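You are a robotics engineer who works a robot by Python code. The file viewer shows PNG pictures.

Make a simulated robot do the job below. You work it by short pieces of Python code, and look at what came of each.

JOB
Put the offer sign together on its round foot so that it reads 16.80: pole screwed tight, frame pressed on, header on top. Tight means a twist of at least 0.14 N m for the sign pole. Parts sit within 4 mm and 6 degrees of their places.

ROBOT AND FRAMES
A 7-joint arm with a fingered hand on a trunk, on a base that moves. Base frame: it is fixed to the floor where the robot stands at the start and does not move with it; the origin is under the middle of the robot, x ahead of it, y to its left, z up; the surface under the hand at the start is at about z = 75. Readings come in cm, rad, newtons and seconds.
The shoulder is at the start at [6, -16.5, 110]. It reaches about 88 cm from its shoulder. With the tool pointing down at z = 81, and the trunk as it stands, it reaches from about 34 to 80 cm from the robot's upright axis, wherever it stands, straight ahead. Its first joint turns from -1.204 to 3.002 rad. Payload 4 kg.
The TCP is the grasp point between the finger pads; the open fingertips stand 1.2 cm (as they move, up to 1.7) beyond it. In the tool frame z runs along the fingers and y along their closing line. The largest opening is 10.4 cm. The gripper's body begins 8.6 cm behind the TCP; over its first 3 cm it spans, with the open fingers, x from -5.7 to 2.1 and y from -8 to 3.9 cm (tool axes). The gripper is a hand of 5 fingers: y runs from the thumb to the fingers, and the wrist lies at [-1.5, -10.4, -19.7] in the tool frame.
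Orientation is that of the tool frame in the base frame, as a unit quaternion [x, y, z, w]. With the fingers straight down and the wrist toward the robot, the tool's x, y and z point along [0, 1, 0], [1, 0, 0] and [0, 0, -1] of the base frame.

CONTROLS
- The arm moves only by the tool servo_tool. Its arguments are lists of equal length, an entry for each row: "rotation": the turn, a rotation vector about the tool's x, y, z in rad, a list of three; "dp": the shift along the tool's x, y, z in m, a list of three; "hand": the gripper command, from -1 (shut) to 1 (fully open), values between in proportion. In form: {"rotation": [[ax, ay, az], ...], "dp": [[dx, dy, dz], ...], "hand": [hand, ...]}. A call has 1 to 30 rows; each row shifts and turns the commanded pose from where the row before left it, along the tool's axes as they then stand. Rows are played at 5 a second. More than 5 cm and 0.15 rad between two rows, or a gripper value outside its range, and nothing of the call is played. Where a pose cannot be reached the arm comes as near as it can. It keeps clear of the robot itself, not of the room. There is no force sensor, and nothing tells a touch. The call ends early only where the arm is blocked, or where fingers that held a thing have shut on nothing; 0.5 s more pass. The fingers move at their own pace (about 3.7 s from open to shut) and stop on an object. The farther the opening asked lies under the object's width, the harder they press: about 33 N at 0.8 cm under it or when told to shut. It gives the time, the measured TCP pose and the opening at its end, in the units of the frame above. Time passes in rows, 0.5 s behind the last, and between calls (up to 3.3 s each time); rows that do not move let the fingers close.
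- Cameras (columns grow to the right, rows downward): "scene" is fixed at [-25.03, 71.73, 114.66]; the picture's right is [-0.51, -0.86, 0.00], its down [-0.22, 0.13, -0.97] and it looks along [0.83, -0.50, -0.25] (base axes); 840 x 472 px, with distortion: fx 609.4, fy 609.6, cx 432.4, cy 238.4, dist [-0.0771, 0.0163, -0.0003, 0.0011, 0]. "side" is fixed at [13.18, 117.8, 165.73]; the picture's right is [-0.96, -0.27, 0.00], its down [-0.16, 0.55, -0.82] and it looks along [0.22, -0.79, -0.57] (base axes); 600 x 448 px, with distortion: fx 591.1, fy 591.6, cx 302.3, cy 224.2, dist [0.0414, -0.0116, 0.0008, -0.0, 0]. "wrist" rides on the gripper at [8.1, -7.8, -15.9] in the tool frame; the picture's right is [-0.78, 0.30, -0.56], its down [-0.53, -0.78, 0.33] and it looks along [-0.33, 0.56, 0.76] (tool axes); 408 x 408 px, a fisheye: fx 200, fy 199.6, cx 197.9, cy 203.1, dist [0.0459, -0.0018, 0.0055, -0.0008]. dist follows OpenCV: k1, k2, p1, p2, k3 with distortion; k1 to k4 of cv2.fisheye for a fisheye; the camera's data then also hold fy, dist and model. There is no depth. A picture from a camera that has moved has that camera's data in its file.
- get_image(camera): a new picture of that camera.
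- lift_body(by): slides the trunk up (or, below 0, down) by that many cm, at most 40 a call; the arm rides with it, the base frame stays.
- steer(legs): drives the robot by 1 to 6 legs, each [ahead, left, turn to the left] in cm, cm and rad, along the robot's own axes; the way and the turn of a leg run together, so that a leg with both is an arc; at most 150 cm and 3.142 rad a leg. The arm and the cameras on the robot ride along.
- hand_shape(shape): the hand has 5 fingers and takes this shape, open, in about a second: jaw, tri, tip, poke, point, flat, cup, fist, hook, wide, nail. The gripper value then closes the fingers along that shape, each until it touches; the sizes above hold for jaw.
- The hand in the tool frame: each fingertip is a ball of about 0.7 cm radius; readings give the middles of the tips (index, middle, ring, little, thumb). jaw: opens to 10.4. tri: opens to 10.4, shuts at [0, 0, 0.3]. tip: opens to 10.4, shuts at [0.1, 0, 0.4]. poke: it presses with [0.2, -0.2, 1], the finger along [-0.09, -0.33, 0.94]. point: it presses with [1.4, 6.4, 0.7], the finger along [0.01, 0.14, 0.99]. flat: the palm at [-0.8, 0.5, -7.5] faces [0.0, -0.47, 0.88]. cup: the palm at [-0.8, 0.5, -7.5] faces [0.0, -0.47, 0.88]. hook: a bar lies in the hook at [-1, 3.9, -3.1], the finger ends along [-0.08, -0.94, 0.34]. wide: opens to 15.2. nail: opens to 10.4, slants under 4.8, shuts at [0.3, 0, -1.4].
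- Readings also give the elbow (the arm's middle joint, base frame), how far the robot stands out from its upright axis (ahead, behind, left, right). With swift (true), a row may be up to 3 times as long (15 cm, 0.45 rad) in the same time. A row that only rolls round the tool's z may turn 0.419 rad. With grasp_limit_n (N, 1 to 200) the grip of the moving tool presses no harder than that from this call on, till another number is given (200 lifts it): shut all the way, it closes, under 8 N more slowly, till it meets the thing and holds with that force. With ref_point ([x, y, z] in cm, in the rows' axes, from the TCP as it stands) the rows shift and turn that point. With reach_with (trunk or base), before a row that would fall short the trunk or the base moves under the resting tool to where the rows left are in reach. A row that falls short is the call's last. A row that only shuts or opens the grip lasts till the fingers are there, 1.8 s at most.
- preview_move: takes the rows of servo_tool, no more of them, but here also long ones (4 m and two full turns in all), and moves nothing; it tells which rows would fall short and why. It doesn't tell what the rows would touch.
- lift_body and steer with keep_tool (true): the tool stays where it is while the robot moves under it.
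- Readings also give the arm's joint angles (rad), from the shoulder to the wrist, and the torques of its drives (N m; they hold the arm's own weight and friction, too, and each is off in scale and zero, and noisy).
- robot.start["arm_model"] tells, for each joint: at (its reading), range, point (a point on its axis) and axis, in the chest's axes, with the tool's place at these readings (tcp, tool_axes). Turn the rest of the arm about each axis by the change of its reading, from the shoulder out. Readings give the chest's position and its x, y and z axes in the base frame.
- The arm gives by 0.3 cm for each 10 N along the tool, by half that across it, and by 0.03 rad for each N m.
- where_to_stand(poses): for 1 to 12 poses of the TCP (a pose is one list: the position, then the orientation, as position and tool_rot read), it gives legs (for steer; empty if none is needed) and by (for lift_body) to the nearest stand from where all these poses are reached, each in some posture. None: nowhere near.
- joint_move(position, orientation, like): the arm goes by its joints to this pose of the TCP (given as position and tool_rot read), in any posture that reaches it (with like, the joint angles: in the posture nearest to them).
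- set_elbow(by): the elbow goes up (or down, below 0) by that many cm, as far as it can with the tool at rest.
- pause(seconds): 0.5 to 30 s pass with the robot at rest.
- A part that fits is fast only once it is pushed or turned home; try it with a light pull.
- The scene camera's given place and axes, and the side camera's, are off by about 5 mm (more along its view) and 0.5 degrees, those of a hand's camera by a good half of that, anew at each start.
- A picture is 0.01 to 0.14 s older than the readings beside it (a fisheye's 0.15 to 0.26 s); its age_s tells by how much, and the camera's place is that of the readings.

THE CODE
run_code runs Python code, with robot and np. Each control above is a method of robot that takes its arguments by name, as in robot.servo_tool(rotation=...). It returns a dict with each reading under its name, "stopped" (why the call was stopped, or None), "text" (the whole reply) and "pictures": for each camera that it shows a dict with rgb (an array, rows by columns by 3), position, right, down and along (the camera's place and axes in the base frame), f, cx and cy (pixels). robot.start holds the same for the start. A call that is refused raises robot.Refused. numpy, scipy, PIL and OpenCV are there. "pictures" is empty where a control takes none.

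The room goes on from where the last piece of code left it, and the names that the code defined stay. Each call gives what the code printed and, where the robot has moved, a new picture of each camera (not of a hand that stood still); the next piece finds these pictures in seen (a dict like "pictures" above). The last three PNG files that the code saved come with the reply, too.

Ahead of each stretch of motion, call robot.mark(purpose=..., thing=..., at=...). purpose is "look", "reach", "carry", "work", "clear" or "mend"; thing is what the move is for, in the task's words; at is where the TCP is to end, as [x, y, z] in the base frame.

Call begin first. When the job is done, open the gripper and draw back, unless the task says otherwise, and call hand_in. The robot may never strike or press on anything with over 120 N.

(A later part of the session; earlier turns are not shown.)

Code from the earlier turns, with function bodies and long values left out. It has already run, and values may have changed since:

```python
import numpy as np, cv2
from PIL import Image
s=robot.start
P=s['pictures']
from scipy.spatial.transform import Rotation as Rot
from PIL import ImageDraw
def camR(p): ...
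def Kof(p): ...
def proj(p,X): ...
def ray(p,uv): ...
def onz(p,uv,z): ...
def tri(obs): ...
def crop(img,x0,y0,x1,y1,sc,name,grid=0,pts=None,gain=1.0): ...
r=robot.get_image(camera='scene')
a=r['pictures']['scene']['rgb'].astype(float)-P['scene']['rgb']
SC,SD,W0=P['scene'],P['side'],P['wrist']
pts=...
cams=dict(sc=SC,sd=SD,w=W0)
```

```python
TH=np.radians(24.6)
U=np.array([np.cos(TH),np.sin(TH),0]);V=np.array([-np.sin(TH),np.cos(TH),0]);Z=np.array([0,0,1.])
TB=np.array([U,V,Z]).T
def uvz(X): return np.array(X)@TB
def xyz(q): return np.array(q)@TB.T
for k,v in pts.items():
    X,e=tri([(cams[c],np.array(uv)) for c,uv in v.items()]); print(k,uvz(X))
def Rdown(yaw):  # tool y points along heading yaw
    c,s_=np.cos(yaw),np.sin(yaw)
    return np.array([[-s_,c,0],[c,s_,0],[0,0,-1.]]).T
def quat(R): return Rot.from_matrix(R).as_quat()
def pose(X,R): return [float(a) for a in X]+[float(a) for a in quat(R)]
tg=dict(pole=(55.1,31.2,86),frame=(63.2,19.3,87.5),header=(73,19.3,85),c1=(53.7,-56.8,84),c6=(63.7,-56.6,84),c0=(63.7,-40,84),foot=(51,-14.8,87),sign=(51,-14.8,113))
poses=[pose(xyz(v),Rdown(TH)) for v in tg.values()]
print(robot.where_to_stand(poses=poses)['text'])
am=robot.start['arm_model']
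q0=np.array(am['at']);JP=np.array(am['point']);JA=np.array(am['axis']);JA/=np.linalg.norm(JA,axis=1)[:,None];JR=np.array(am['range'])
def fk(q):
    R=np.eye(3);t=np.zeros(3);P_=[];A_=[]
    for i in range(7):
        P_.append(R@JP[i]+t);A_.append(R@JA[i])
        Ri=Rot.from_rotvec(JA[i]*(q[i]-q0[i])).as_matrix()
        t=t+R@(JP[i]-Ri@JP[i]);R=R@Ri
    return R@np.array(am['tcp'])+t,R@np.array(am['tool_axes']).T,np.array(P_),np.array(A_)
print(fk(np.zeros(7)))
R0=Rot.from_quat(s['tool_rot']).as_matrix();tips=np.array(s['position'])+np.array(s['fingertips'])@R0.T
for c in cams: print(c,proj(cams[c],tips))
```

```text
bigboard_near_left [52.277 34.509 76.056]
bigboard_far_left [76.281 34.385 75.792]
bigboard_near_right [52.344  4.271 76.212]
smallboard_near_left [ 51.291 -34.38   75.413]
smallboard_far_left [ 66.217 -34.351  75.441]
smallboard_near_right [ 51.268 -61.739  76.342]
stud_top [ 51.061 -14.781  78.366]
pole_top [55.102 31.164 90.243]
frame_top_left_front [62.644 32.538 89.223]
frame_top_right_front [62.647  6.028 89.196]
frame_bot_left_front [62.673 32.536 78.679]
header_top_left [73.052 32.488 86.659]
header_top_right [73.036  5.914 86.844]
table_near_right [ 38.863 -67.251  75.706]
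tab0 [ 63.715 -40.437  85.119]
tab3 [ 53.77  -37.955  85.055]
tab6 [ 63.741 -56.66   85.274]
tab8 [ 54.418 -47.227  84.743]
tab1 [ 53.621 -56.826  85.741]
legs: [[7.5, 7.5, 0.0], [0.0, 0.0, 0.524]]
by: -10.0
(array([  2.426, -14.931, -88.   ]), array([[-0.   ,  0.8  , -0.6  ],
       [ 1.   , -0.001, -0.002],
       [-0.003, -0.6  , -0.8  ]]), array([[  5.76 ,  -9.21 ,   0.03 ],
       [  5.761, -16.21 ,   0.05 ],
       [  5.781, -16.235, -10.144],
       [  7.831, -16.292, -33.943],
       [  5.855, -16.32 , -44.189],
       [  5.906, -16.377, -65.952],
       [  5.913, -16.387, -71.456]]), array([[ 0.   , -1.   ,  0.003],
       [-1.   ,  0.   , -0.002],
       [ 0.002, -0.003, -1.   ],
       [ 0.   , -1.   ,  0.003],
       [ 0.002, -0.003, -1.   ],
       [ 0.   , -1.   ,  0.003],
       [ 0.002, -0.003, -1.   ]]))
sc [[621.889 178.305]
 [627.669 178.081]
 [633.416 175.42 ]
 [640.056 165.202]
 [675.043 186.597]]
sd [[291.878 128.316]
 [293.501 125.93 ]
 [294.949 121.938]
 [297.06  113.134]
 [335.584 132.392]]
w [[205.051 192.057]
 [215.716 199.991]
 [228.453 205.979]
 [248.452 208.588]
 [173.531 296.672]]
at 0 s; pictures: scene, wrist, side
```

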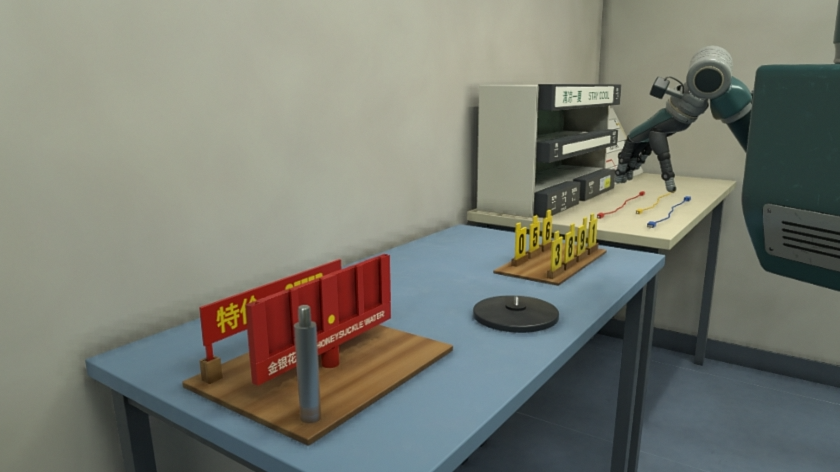

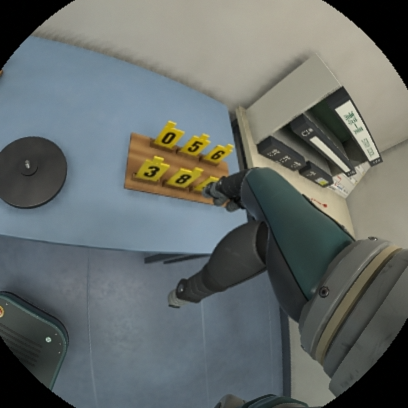

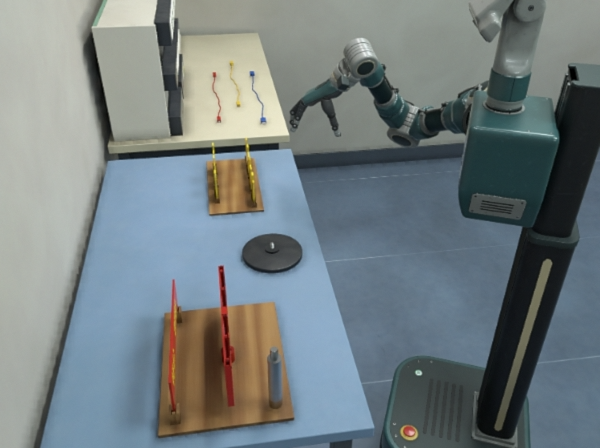

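```python
def ik(X,R,qi,null=None,iters=200):
    q=np.array(qi,float);mid=JR.mean(1);hw=(JR[:,1]-JR[:,0])/2
    for it in range(iters):
        x,Rr,Pp,Aa=fk(q)
        e=np.r_[(X-x)/30,Rot.from_matrix(R@Rr.T).as_rotvec()]
        J=np.vstack([np.cross(Aa,x-Pp).T/30,Aa.T])
        Ji=J.T@np.linalg.inv(J@J.T+1e-4*np.eye(6))
        dq=Ji@e
        if null and it<iters-15:
            g=-((q-mid)/hw)**7
            dq+=(np.eye(7)-Ji@J)@np.clip(g*null,-.1,.1)
        elif np.linalg.norm(e)<1e-5: break
        n=np.abs(dq).max()
        q+=dq*min(1,.2/max(n,1e-9))
    return q,np.linalg.norm(e),np.minimum(q-JR[:,0],JR[:,1]-q).min()
def to_chest(X,R,st):
    Rz=Rot.from_euler('z',st[3]).as_matrix()
    return Rz.T@(X-np.array(st[:3])),Rz.T@R
for (ru,rv,hd) in [(6,3,24.6),(10,3,24.6)]:
  for zc in (110,122,135):
    st=list(xyz((ru,rv,zc)))+[np.radians(hd)]
    print('stand',ru,rv,hd,zc)
    for k,v in tg.items():
        Xc,Rc=to_chest(xyz(v),Rdown(TH),st)
        q,e,m=ik(Xc,Rc,q0,null=.3,iters=90)
        print('  ',k,q.round(2),round(e,3),round(m,2),fk(q)[2][3].round(0))
```

```text
stand 6 3 24.6 110
   pole [ 1.55 -0.27 -1.68  1.34  0.92 -1.51  1.67] 0.0 0.13 [38. -5. -1.]
   frame [ 1.52  0.07 -1.59  1.48  0.88 -1.45  1.46] 0.0 0.47 [ 40. -16.  -2.]
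   header [ 1.36 -0.07 -1.38  1.01  0.72 -1.31  1.11] 0.0 0.33 [ 39. -12.  -6.]
   c1 [ 0.08  1.19  0.27  1.28  1.34 -1.17 -0.4 ] 0.0 0.83 [  9. -48. -12.]
   c6 [ 0.78  1.01 -0.19  0.88  1.15 -1.21 -0.52] 0.0 0.8 [ 20. -45. -12.]
   c0 [ 0.53  1.06 -0.27  1.52  1.04 -1.19  0.1 ] 0.0 0.82 [ 16. -46. -14.]
   foot [ 0.93  1.16 -0.98  2.35  0.82 -1.43  1.1 ] 0.0 0.16 [ 19. -47.  -8.]
   sign [ 2.22  1.08 -1.55  2.08  1.58 -1.59  1.01] 0.0 0.42 [ 20. -45.  11.]
stand 6 3 24.6 122
   pole [ 1.08 -0.28 -1.54  1.21  0.43 -1.51  1.51] 0.0 0.12 [ 34.  -5. -15.]
   frame [ 1.09  0.03 -1.39  1.38  0.44 -1.44  1.31] 0.0 0.43 [ 36. -15. -15.]
   header [ 1.14 -0.13 -1.36  0.83  0.51 -1.13  1.1 ] 0.0 0.27 [ 36. -10. -13.]
   c1 [ 0.11  0.99  0.22  1.12  1.24 -1.04 -0.58] 0.0 0.97 [ 10. -45. -18.]
   c6 [ 0.7   0.86 -0.1   0.65  1.11 -1.02 -0.73] 0.0 0.62 [ 22. -42. -16.]
   c0 [ 0.35  0.87 -0.19  1.38  0.91 -1.02 -0.03] 0.0 0.99 [ 15. -42. -20.]
   foot [ 0.28  0.93 -0.61  2.23  0.43 -1.34  0.9 ] 0.0 0.29 [ 13. -43. -20.]
   sign [ 1.75  1.18 -1.38  2.29  1.29 -1.5   1.1 ] 0.0 0.22 [ 20. -47.   3.]
stand 6 3 24.6 135
   pole [ 0.76 -0.36 -1.42  0.87  0.06 -1.24  1.41] 0.0 0.04 [ 27.  -3. -22.]
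   frame [ 0.83 -0.05 -1.32  1.09  0.18 -1.19  1.25] 0.0 0.35 [ 31. -13. -23.]
   header [ 1.01 -0.46 -1.09  0.06  0.21 -0.64  0.97] 0.03 -0.06 [ 31.   0. -15.]
   c1 [ 0.29  0.82  0.09  0.71  1.3  -0.84 -0.93] 0.0 0.67 [ 14. -41. -21.]
   c6 [ 0.76  0.71 -0.17  0.26  1.29 -0.81 -1.08] 0.159 0.22 [ 25. -38. -17.]
   c0 [ 0.36  0.72 -0.27  1.05  0.92 -0.73 -0.23] 0.0 1.01 [ 17. -38. -23.]
   foot [ 0.02  0.7  -0.52  1.94  0.18 -1.06  0.74] 0.0 0.57 [  8. -37. -27.]
   sign [ 0.99  1.17 -1.01  2.35  0.85 -1.44  1.11] 0.0 0.16 [ 19. -47.  -7.]
stand 10 3 24.6 110
   pole [ 1.6  -0.28 -1.72  1.46  0.98 -1.54  1.8 ] 0.0 0.12 [38. -5.  1.]
   frame [ 1.59  0.08 -1.67  1.62  0.93 -1.47  1.61] 0.0 0.48 [ 40. -17.   0.]
   header [ 1.37  0.   -1.44  1.22  0.73 -1.39  1.24] 0.0 0.4 [ 39. -14.  -7.]
   c1 [-0.18  1.14  0.55  1.39  1.33 -1.22 -0.41] 0.0 0.79 [  5. -48. -13.]
   c6 [ 0.53  1.11 -0.08  1.07  1.25 -1.19 -0.45] 0.0 0.82 [ 15. -47. -12.]
   c0 [ 0.31  1.15 -0.13  1.66  1.09 -1.16  0.15] 0.0 0.85 [ 12. -47. -13.]
   foot [ 0.85  1.23 -0.93  2.48  0.8  -1.45  1.16] 0.0 0.03 [ 16. -48.  -8.]
   sign [ 2.27  1.14 -1.52  2.19  1.65 -1.63  1.06] 0.0 0.32 [ 18. -46.  11.]
stand 10 3 24.6 122
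   pole [ 1.07 -0.27 -1.58  1.34  0.43 -1.6   1.6 ] 0.0 0.13 [ 34.  -5. -15.]
   frame [ 1.08  0.07 -1.44  1.53  0.44 -1.52  1.41] 0.0 0.47 [ 36. -17. -16.]
   header [ 1.08 -0.05 -1.34  1.07  0.44 -1.26  1.18] 0.0 0.35 [ 36. -13. -15.]
   c1 [-0.09  0.96  0.41  1.25  1.24 -1.06 -0.58] 0.0 0.94 [  6. -45. -19.]
   c6 [ 0.45  0.94 -0.    0.89  1.18 -1.03 -0.63] 0.0 0.86 [ 16. -44. -17.]
   c0 [ 0.17  0.93 -0.09  1.53  0.93 -1.    0.02] 0.0 0.98 [ 11. -43. -20.]
   foot [ 0.14  0.97 -0.55  2.35  0.38 -1.35  0.94] 0.0 0.17 [ 10. -44. -19.]
   sign [ 1.77  1.25 -1.35  2.42  1.33 -1.54  1.16] 0.0 0.1 [ 18. -48.   3.]
stand 10 3 24.6 135
   pole [ 0.68 -0.32 -1.43  1.03 -0.   -1.34  1.44] 0.0 0.08 [ 26.  -4. -24.]
   frame [ 0.74 -0.01 -1.3   1.26  0.09 -1.29  1.27] 0.0 0.39 [ 29. -14. -25.]
   header [ 0.92 -0.2  -1.35  0.65  0.28 -0.93  1.18] 0.0 0.2 [ 32.  -8. -20.]
   c1 [ 0.08  0.84  0.2   0.88  1.33 -0.84 -0.89] 0.0 0.85 [ 10. -42. -22.]
   c6 [ 0.78  0.75 -0.08  0.13  1.31 -0.79 -1.23] 0.028 0.1 [ 25. -39. -16.]
   c0 [ 0.2   0.78 -0.22  1.22  0.92 -0.73 -0.15] 0.0 1.18 [ 12. -40. -23.]
   foot [-0.1   0.74 -0.51  2.05  0.13 -1.06  0.8 ] 0.0 0.47 [  5. -39. -26.]
   sign [ 0.92  1.24 -0.96  2.49  0.84 -1.46  1.17] 0.0 0.03 [ 17. -48.  -7.]
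at 0 s; pictures: none, as the robot has not moved
```

```python
for (ru,rv,hd) in [(6,7,24.6)]:
  for zc in (110,120,130):
    st=list(xyz((ru,rv,zc)))+[np.radians(hd)]
    print('stand',ru,rv,hd,zc)
    for sgn in (1,-1):
        q=q0
        for a in range(0,181,30):
            Xc,Rc=to_chest(xyz((51,-14.8,88)),Rdown(TH+sgn*np.radians(a)),st)
            q,e,m=ik(Xc,Rc,q,null=.3,iters=70)
            print('  ',sgn*a,q.round(2),round(e,3),round(m,2),fk(q)[2][3].round(0))
    q=q0
    for a in range(0,121,30):
        Xc,Rc=to_chest(xyz(tg['pole']),Rdown(TH+np.radians(a)),st)
        q,e,m=ik(Xc,Rc,q,null=.3,iters=70)
        print('  pole',a,q.round(2),round(e,3),round(m,2),fk(q)[2][3].round(0))
```

```text
stand 6 7 24.6 110
   0 [ 0.66  1.22 -0.65  2.33  0.88 -1.41  0.94] 0.0 0.18 [ 15. -48.  -9.]
   30 [ 0.67  1.34 -0.66  2.21  1.27 -1.07  0.28] 0.0 0.31 [ 13. -49.  -6.]
   60 [ 0.72  1.28 -0.67  2.02  1.68 -1.14 -0.46] 0.0 0.5 [ 14. -48.  -7.]
   90 [ 0.94  1.17 -0.85  1.81  1.92 -1.4  -1.02] 0.0 0.6 [ 18. -47.  -8.]
   120 [ 1.33  1.07 -1.32  1.64  2.11 -1.59 -1.52] 0.0 0.42 [ 23. -45.  -4.]
   150 [ 1.58  0.94 -1.65  1.55  2.17 -1.77 -1.97] 0.0 0.24 [ 28. -42.   0.]
   180 [ 1.62  0.83 -1.72  1.55  2.05 -1.94 -2.36] 0.0 0.07 [ 30. -40.   1.]
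   0 [ 0.66  1.22 -0.65  2.33  0.88 -1.41  0.94] 0.0 0.18 [ 15. -48.  -9.]
   -30 [ 1.37  1.16 -1.44  2.34  0.84 -1.66  1.66] 0.0 0.18 [ 21. -47.  -3.]
   -60 [ 1.74  0.96 -1.85  2.22  1.08 -1.83  2.28] 0.0 0.17 [ 27. -43.   3.]
   -90 [ 1.85  0.79 -1.99  2.03  1.42 -1.89  2.75] 0.0 0.11 [ 30. -39.   6.]
   -120 [ 1.91  0.7  -2.1   1.83  1.75 -1.87  3.12] 0.0 -0.12 [ 32. -37.   8.]
   -150 [ 1.88  0.71 -2.09  1.66  2.   -1.86  3.47] 0.0 -0.46 [ 32. -37.   7.]
   -180 [ 1.82  0.78 -2.02  1.55  2.17 -1.81  3.84] 0.0 -0.84 [ 31. -39.   6.]
  pole 0 [ 1.53 -0.15 -1.66  1.49  0.9  -1.55  1.68] 0.0 0.25 [39. -9. -1.]
  pole 30 [ 1.46  0.   -1.59  1.6   0.88 -1.26  1.17] 0.0 0.41 [ 40. -14.  -4.]
  pole 60 [ 1.39  0.08 -1.48  1.54  1.11 -1.04  0.47] 0.0 0.48 [ 39. -17.  -6.]
  pole 90 [ 1.34  0.05 -1.38  1.35  1.52 -1.07 -0.35] 0.0 0.45 [ 39. -16.  -7.]
  pole 120 [ 1.36 -0.09 -1.34  1.03  1.82 -1.33 -1.06] 0.0 0.31 [ 39. -11.  -7.]
stand 6 7 24.6 120
   0 [ 0.2   1.02 -0.42  2.25  0.58 -1.32  0.81] 0.0 0.26 [ 11. -45. -18.]
   30 [ 0.26  1.19 -0.49  2.13  1.03 -0.97  0.21] 0.0 0.38 [ 11. -47. -12.]
   60 [ 0.41  1.17 -0.56  1.95  1.52 -1.03 -0.57] 0.0 0.57 [ 13. -47. -12.]
   90 [ 0.65  1.08 -0.75  1.75  1.77 -1.31 -1.15] 0.0 0.7 [ 17. -46. -13.]
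   120 [ 1.05  1.02 -1.21  1.58  1.96 -1.5  -1.63] 0.0 0.51 [ 23. -44.  -9.]
   150 [ 1.35  0.9  -1.62  1.48  2.03 -1.65 -2.07] 0.0 0.36 [ 28. -42.  -5.]
   180 [ 1.47  0.78 -1.79  1.48  1.94 -1.78 -2.45] 0.0 0.23 [ 31. -39.  -3.]
   0 [ 0.2   1.02 -0.42  2.25  0.58 -1.32  0.81] 0.0 0.26 [ 11. -45. -18.]
   -30 [ 0.64  1.04 -0.96  2.25  0.46 -1.64  1.53] 0.0 0.26 [ 18. -45. -14.]
   -60 [ 1.02  0.93 -1.34  2.15  0.64 -1.93  2.13] 0.0 0.07 [ 25. -42. -11.]
   -90 [ 0.88  0.76 -1.11  1.96  0.72 -2.25  2.47] 0.0 -0.24 [ 26. -38. -16.]
   -120 [ 0.53  0.3  -0.42  1.76 -0.08 -2.6   2.17] 0.0 -0.6 [ 24. -26. -27.]
   -150 [ 0.56 -0.17  0.15  1.59 -0.97 -2.52  1.94] 0.0 -0.51 [ 25. -11. -27.]
   -180 [ 0.92 -0.52  0.92  1.48 -1.5  -2.22  2.2 ] 0.0 -0.21 [ 31.  -1. -17.]
  pole 0 [ 1.12 -0.15 -1.53  1.41  0.47 -1.57  1.53] 0.0 0.25 [ 36.  -9. -14.]
  pole 30 [ 1.14 -0.   -1.52  1.51  0.59 -1.24  1.07] 0.0 0.4 [ 37. -14. -14.]
  pole 60 [ 1.14  0.07 -1.46  1.46  0.91 -0.98  0.38] 0.0 0.47 [ 37. -17. -14.]
  pole 90 [ 1.14  0.03 -1.4   1.25  1.39 -0.99 -0.47] 0.0 0.43 [ 37. -15. -14.]
  pole 120 [ 1.19 -0.12 -1.37  0.91  1.72 -1.25 -1.2 ] 0.0 0.28 [ 37. -10. -12.]
stand 6 7 24.6 130
   0 [-0.    0.82 -0.38  2.07  0.36 -1.14  0.69] 0.0 0.44 [  8. -41. -24.]
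   30 [ 0.13  1.04 -0.54  1.96  0.87 -0.82  0.12] 0.0 0.55 [ 10. -45. -18.]
   60 [ 0.32  1.06 -0.66  1.79  1.45 -0.88 -0.72] 0.0 0.73 [ 13. -45. -16.]
   90 [ 0.51  0.97 -0.76  1.59  1.67 -1.21 -1.31] 0.0 0.79 [ 17. -43. -17.]
   120 [ 0.83  0.91 -1.13  1.41  1.82 -1.43 -1.77] 0.0 0.58 [ 23. -42. -14.]
   150 [ 1.11  0.81 -1.52  1.31  1.89 -1.57 -2.18] 0.0 0.44 [ 28. -39. -11.]
   180 [ 1.25  0.7  -1.75  1.32  1.81 -1.67 -2.54] 0.0 0.34 [ 32. -37.  -9.]
   0 [-0.    0.82 -0.38  2.07  0.36 -1.14  0.69] 0.0 0.44 [  8. -41. -24.]
   -30 [ 0.03  0.58 -0.38  2.08  0.   -1.51  1.05] 0.0 0.44 [  8. -34. -29.]
   -60 [ 0.02 -0.04 -0.06  1.98 -0.6  -1.65  0.94] 0.0 0.35 [  9. -15. -34.]
   -90 [ 0.16 -0.14 -0.02  1.8  -0.83 -1.88  1.32] 0.0 0.13 [ 13. -11. -33.]
   -120 [ 0.32 -0.16  0.04  1.6  -0.85 -2.13  1.74] 0.0 -0.12 [ 18. -11. -31.]
   -150 [ 0.5  -0.31  0.37  1.43 -1.03 -2.18  2.06] 0.0 -0.17 [ 23.  -6. -28.]
   -180 [ 1.07 -0.56  1.45  1.32 -1.64 -1.8   2.36] 0.0 -0.16 [ 32.   0. -14.]
  pole 0 [ 0.83 -0.18 -1.43  1.22  0.16 -1.42  1.41] 0.0 0.22 [ 30.  -8. -22.]
  pole 30 [ 0.88 -0.04 -1.46  1.33  0.35 -1.1   0.95] 0.0 0.36 [ 32. -13. -21.]
  pole 60 [ 0.93  0.02 -1.44  1.27  0.78 -0.84  0.25] 0.0 0.42 [ 33. -15. -20.]
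  pole 90 [ 0.98 -0.03 -1.4   1.05  1.35 -0.88 -0.66] 0.0 0.37 [ 34. -13. -19.]
  pole 120 [ 1.04 -0.24 -1.34  0.62  1.65 -1.19 -1.44] 0.0 0.17 [ 34.  -6. -16.]
at 0 s; pictures: none, as the robot has not moved
```

```python
LOG=[]   # snapshots
last=dict(s)
def Rof(r): return Rot.from_quat(r['tool_rot']).as_matrix()
def upd(r):
    global last
    last=r
    R=Rof(r);Rt=TB.T@R
    print('t',r['t'],'stop',r['stopped'],'uvz',uvz(r['position']).round(2),'yaw',round(np.degrees(np.arctan2(Rt[1,1],Rt[0,1])),2),'zaxis',Rt[:,2].round(3),'w',r['grip_width'])
    return r
def snap(name):
    d=dict(name=name,r={k:v for k,v in last.items() if k!='pictures'})
    for c in ('scene','side','wrist'): d[c]=robot.get_image(camera=c)['pictures'][c]
    LOG.append(d);print('snap',len(LOG)-1,name);return d
LOG.append(dict(name='start',r=s,**P))
robot.mark(purpose='reach',thing='sign pole',at=[37.1,51.3,87.0])
r=upd(robot.steer(legs=[[4.96,5.73,0.428]]));print(r['text'])
d=snap('after steer')
```

```text
t 2.0 stop None uvz [ 54.59 -14.97  97.03] yaw -1.03 zaxis [-0.003  0.001 -1.   ] w 10.34
t: 2.0
position: [55.87, 9.11, 97.03]
tool_rot: [0.548, 0.837, -0.001, -0.001]
grip_width: 10.34
shape: jaw
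fingertips: [[0.59, 5.76, 0.28], [-1.08, 5.81, 0.37], [-2.76, 5.9, -0.01], [-4.24, 5.73, -1.92], [-0.04, -5.9, 0.21]]
joint angles: [0.803, 0.682, -0.314, 2.218, 0.789, -2.014, 0.684]
joint torques: [12.27, 3.34, 7.15, 0.8, -0.26, 0.64, 0.11]
elbow: [43.42, -17.01, 92.6]
trunk travel left (down, up): [-59.5, 31.5]
robot x, y, heading: [4.28, 6.49, 0.416]
stands out: [56.4, 24.0, 24.0, 45.5]
chest position: [4.12, 6.45, 109.91]
chest axes: [[0.9156, 0.4021, -0.0024], [-0.4021, 0.9156, 0.0025], [0.0032, -0.0014, 1.0]]
snap 1 after steer
at 2 s; pictures: scene, wrist, side
```

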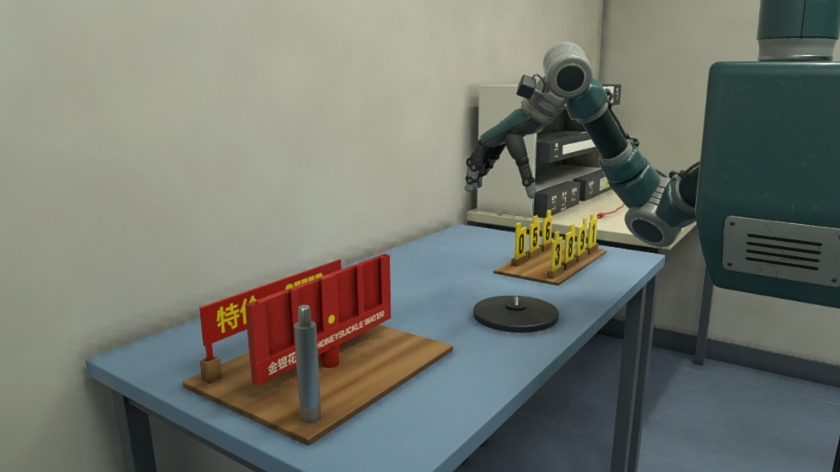

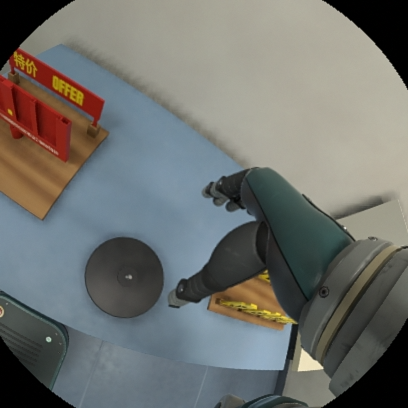

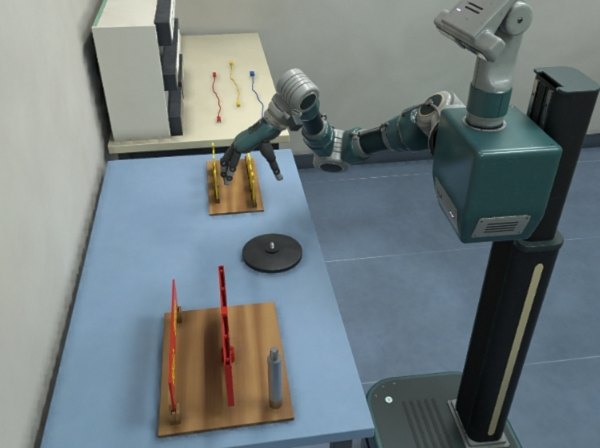

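```python
r=upd(robot.lift_body(by=12));
r=upd(robot.hand_shape(shape='tri'));print(r['text'])
d=snap('lifted')
def rows_from(X0,R0,seq):
    rot=[];dp=[];h=[]
    X,R=np.array(X0,float),R0
    for (X1,R1,h1) in seq:
        dp.append((R.T@(np.array(X1)-X)/100).tolist());rot.append(Rot.from_matrix(R.T@R1).as_rotvec().tolist());h.append(float(h1))
        X,R=np.array(X1),R1
    return dict(rotation=rot,dp=dp,hand=h)
def line(X0,R0,X1,R1,h0,h1,step=4.0,rstep=0.12,ease=False):
    rv=Rot.from_matrix(R0.T@R1).as_rotvec();X0=np.array(X0,float);X1=np.array(X1,float)
    n=max(np.linalg.norm(X1-X0)/step,np.linalg.norm(rv)/rstep)
    n=max(1,int(np.ceil(n*(1.5 if ease else 1))))
    out=[]
    for i in range(1,n+1):
        t=i/n
        if ease: t=t*t*(3-2*t)
        out.append((X0+(X1-X0)*t,R0@Rot.from_rotvec(rv*t).as_matrix(),h0+(h1-h0)*t))
    return out
def hw(w): return float(np.clip(w/10.4*2-1,-1,1))
def Ry(deg): return Rdown(TH+np.radians(deg))
seq=line(last['position'],Rof(last),xyz((55.1,31.2,96)),Ry(90),1,hw(6))
print(len(seq));print(robot.preview_move(**rows_from(last['position'],Rof(last),seq))['text'])
```

```text
t 4.1 stop None uvz [ 54.68 -15.08 109.08] yaw -1.03 zaxis [-0.003  0.001 -1.   ] w 10.34
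t 5.0 stop None uvz [ 54.63 -14.94 109.03] yaw -1.03 zaxis [-0.001  0.002 -1.   ] w 10.21
t: 5.0
position: [55.89, 9.16, 109.03]
tool_rot: [0.548, 0.837, 0.0, -0.001]
grip_width: 10.21
shape: tri
fingertips: [[0.85, 5.83, 0.21], [-0.96, 5.87, 0.43], [-2.45, -0.74, -4.96], [-3.76, -0.87, -5.6], [-0.04, -5.9, 0.21]]
joint angles: [0.806, 0.682, -0.316, 2.218, 0.789, -2.014, 0.686]
joint torques: [12.75, 3.0, 6.82, 0.56, -0.32, 0.69, 0.08]
elbow: [43.36, -16.93, 104.84]
trunk travel left (down, up): [-71.5, 19.5]
robot x, y, heading: [4.29, 6.51, 0.416]
stands out: [56.4, 24.0, 24.0, 45.5]
chest position: [4.16, 6.43, 121.88]
chest axes: [[0.9155, 0.4023, -0.0022], [-0.4023, 0.9155, 0.0027], [0.0031, -0.0016, 1.0]]
snap 2 lifted
14
every row is in reach
fingertips at the last pose, as now bent (base frame): [[33.8, 56.2, 95.8], [35.3, 57.0, 95.7], [39.5, 51.7, 101.1], [40.7, 52.0, 101.7], [39.4, 45.9, 95.9]]
at 5 s; pictures: scene, wrist, side
```

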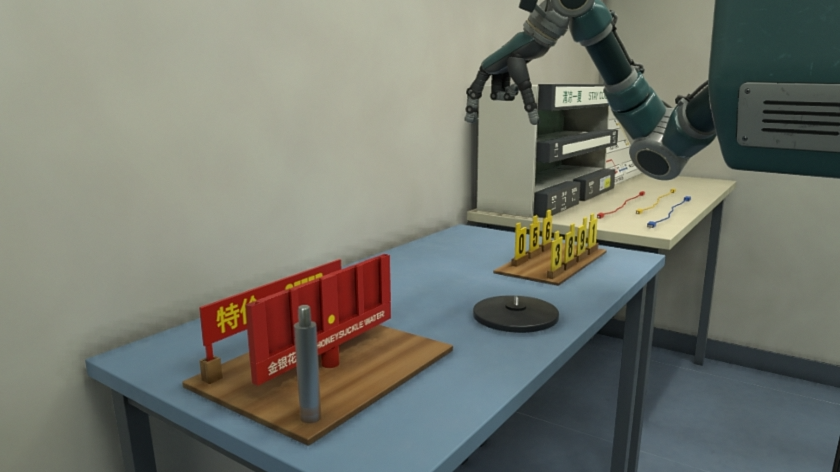

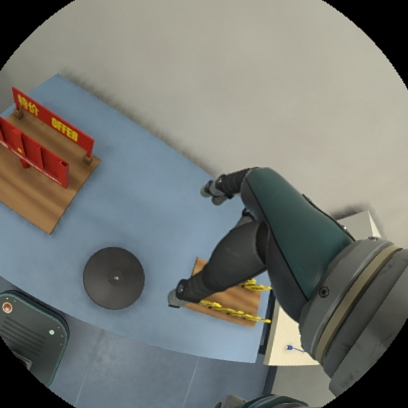

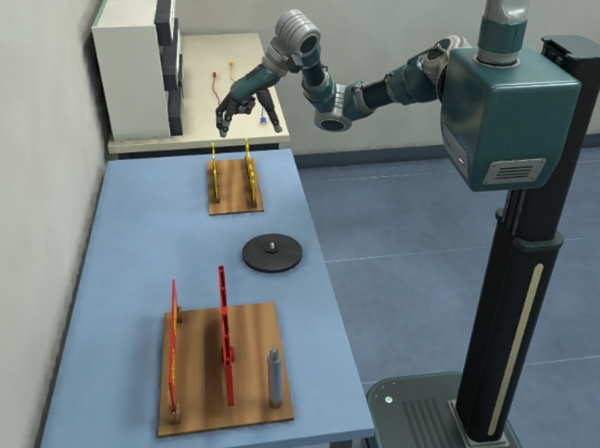

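```python
CMD=dict(X=np.array(last['position']),R=Rof(last),h=1.0)
def play(seq,frm=None,**kw):
    X0,R0=(CMD['X'],CMD['R']) if frm is None else frm
    r=robot.servo_tool(**rows_from(X0,R0,seq),**kw)
    CMD.update(X=np.array(seq[-1][0]),R=seq[-1][1],h=seq[-1][2])
    upd(r)
    print('   err uvz',uvz(np.array(r['position'])-CMD['X']).round(2),'rot',uvz(Rot.from_matrix(Rof(r)@CMD['R'].T).as_rotvec()).round(4),'q',r['joint angles'],'tau',r['joint torques'],'chest z',r['chest position'][2])
    return r
r=play(seq[:8]);d=snap('way to pole')
r=play(seq[8:]);print(r['text']);d=snap('over pole')
crop(LOG[3]['wrist']['rgb'],0,0,408,408,3,'a.png',20)
crop(LOG[4]['wrist']['rgb'],0,0,408,408,3,'b.png',20)
```

```text
t 7.7 stop None uvz [ 54.52  11.29 101.79] yaw 51.04 zaxis [-0.002 -0.003 -1.   ] w 8.03
   err uvz [-0.38 -0.14  0.21] rot [-0.004  0.001  0.001] q [0.988, 0.367, -0.901, 1.972, 0.934, -1.532, 0.328] tau [15.05, -0.35, 8.75, 1.87, -0.23, 0.71, 0.17] chest z 121.97
snap 3 way to pole
t 9.4 stop None uvz [55.09 31.46 96.29] yaw 90.36 zaxis [-0.002  0.002 -1.   ] w 5.94
   err uvz [-0.01  0.26  0.29] rot [0.002 0.002 0.006] q [1.161, -0.099, -1.178, 1.257, 1.274, -1.218, -0.398] tau [15.95, -2.09, 9.46, 3.09, 0.17, 0.86, 0.15] chest z 122.01
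t: 9.4
position: [36.99, 51.54, 96.29]
tool_rot: [-0.216, 0.976, 0.001, -0.001]
grip_width: 5.94
shape: tri
fingertips: [[0.83, 3.79, 0.39], [-0.83, 3.71, 0.38], [-2.48, -0.62, -5.51], [-3.7, -0.78, -6.17], [0.04, -3.66, 0.4]]
joint angles: [1.161, -0.099, -1.178, 1.257, 1.274, -1.218, -0.398]
joint torques: [15.95, -2.09, 9.46, 3.09, 0.17, 0.86, 0.15]
elbow: [42.39, 11.21, 108.95]
joints allow a turn about the tool's z of: [1.92, -0.873]
trunk travel left (down, up): [-71.5, 19.5]
robot x, y, heading: [4.29, 6.52, 0.416]
stands out: [55.1, 24.0, 34.7, 24.0]
chest position: [4.14, 6.76, 122.01]
chest axes: [[0.9155, 0.4024, -0.003], [-0.4024, 0.9155, 0.0], [0.0027, 0.0012, 1.0]]
snap 4 over pole
at 9 s; pictures: scene, wrist, side, a.png, b.png
```

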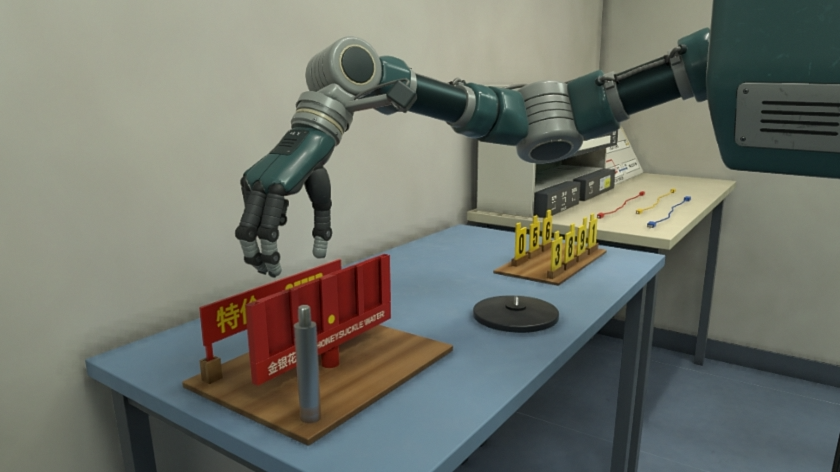

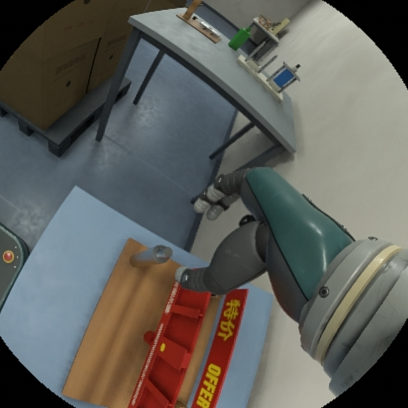

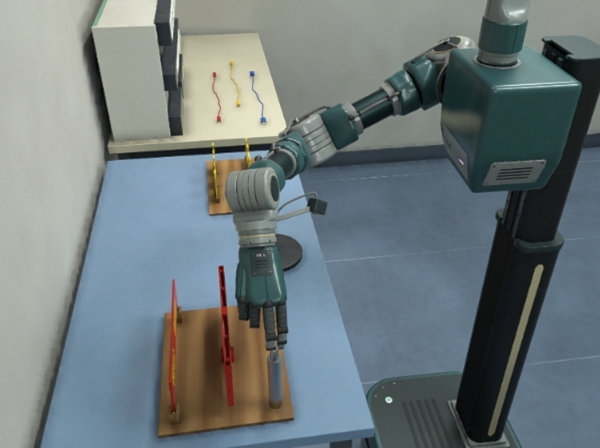

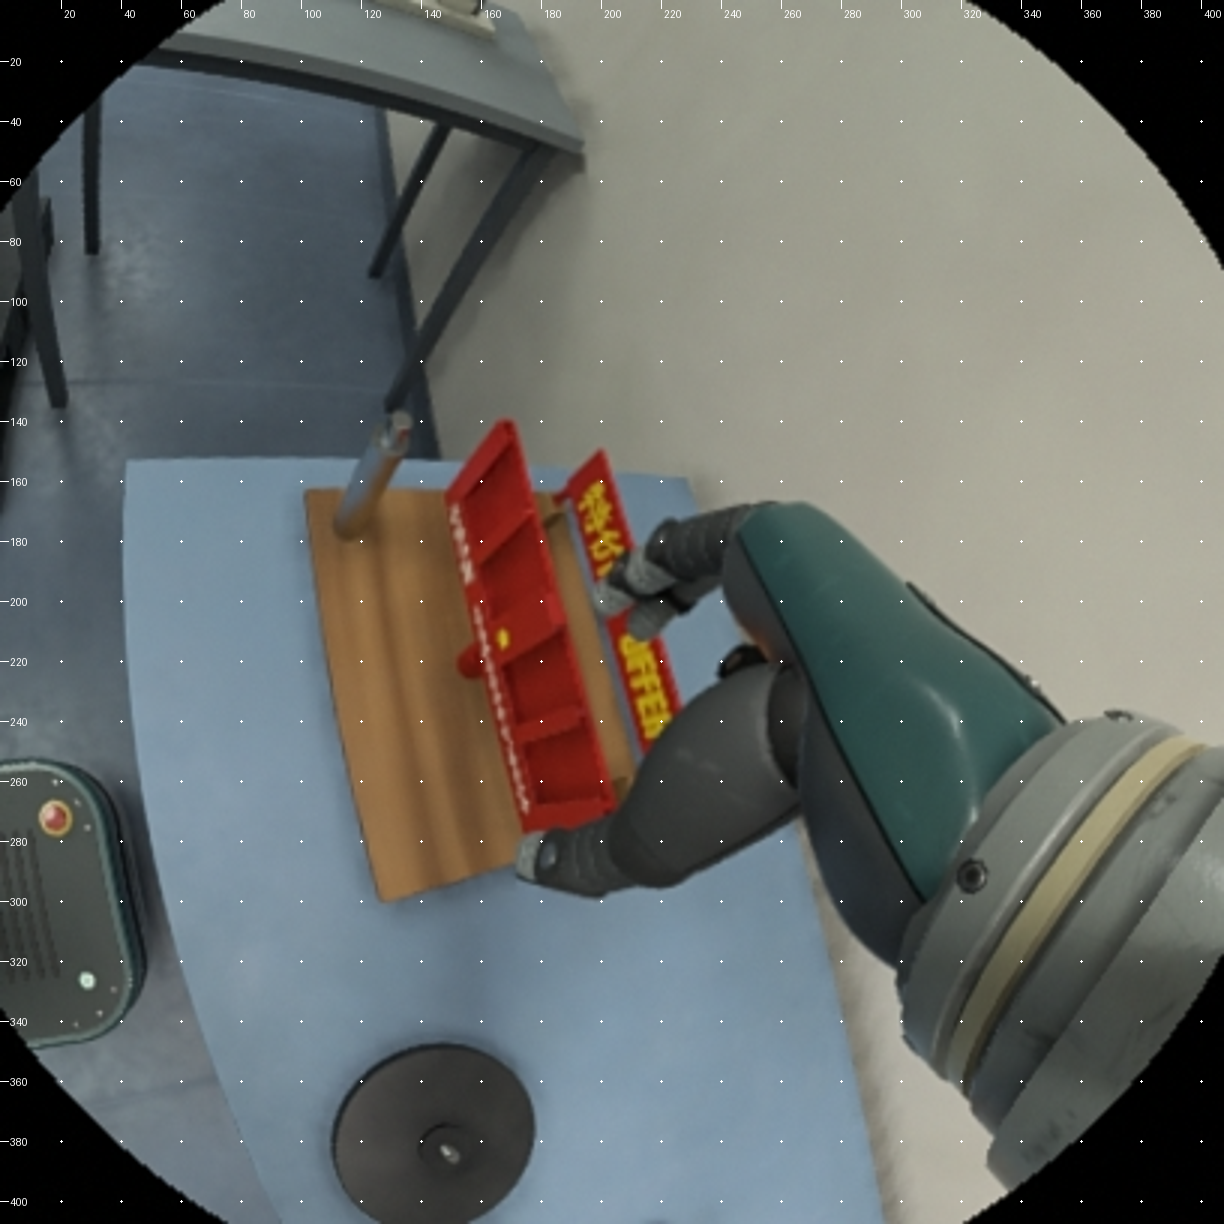

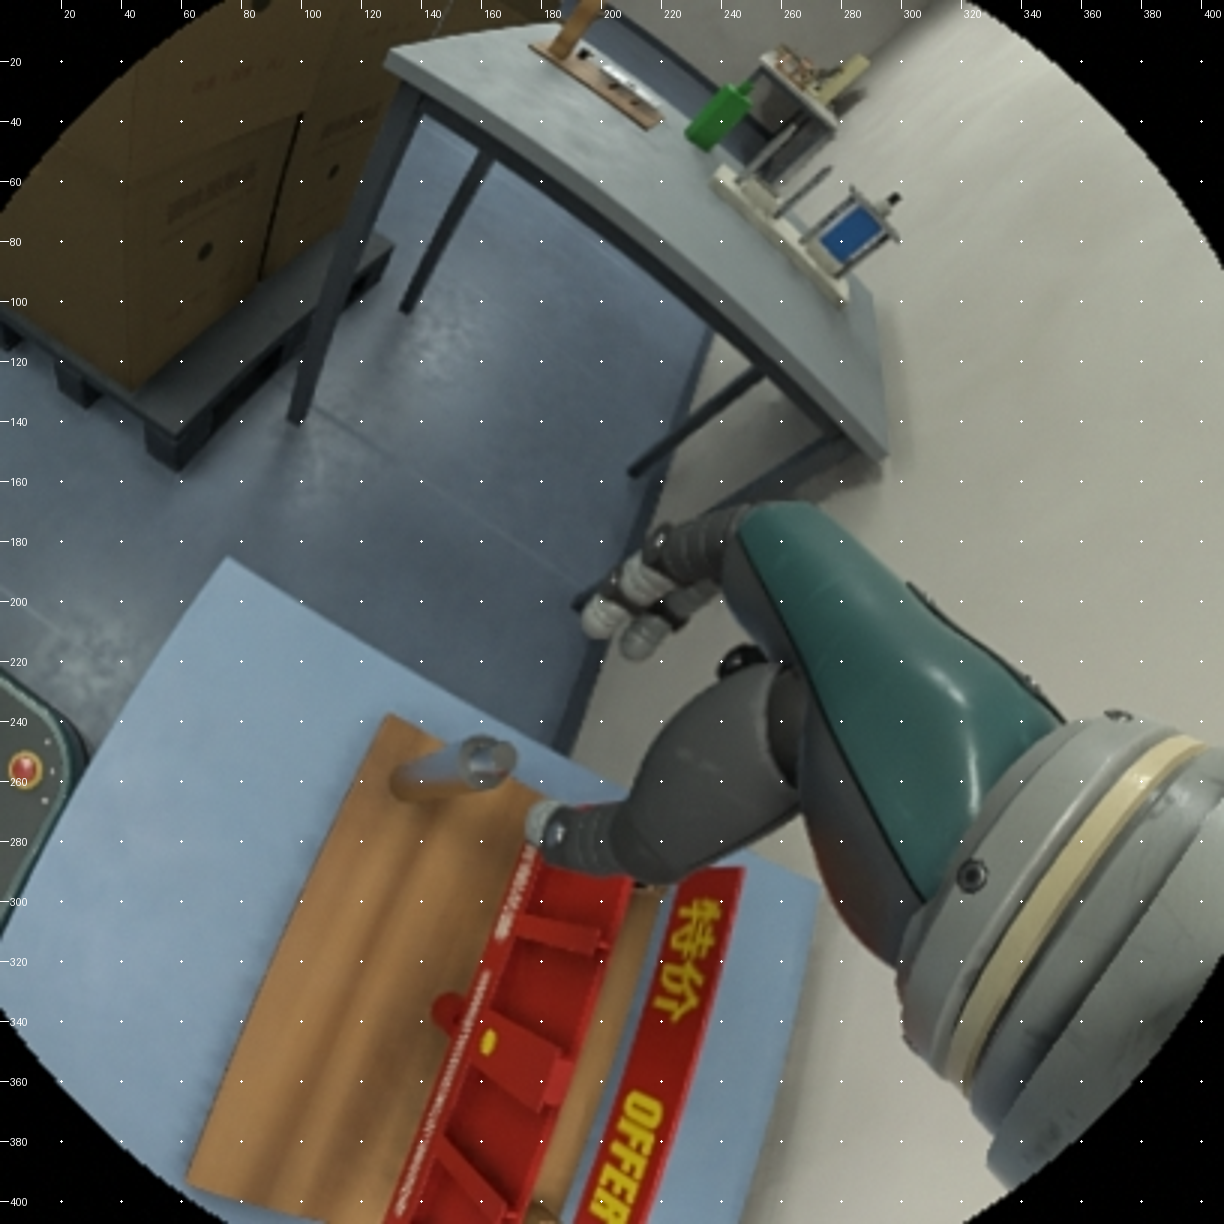

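```python
crop(LOG[1]['wrist']['rgb'],0,30,310,380,4,'a.png',20)
crop(LOG[2]['wrist']['rgb'],0,60,300,380,4,'b.png',20)
crop(LOG[4]['wrist']['rgb'],110,225,260,408,7,'c.png',10,gain=1.4)
for d in LOG:
    R=Rof(d['r']);print(R.T@(d['wrist']['position']-np.array(d['r']['position'])),Rot.from_matrix(R.T@camR(d['wrist'])).as_rotvec())
```

```text
[  8.063  -7.953 -15.957] [-0.674  0.673  2.507]
[  8.183  -7.901 -16.143] [-0.669  0.673  2.506]
[  8.012  -7.891 -16.038] [-0.673  0.671  2.505]
[  8.051  -7.732 -15.953] [-0.673  0.673  2.507]
[  8.06   -7.77  -16.036] [-0.673  0.67   2.509]
at 9 s; pictures: a.png, b.png, c.png
```

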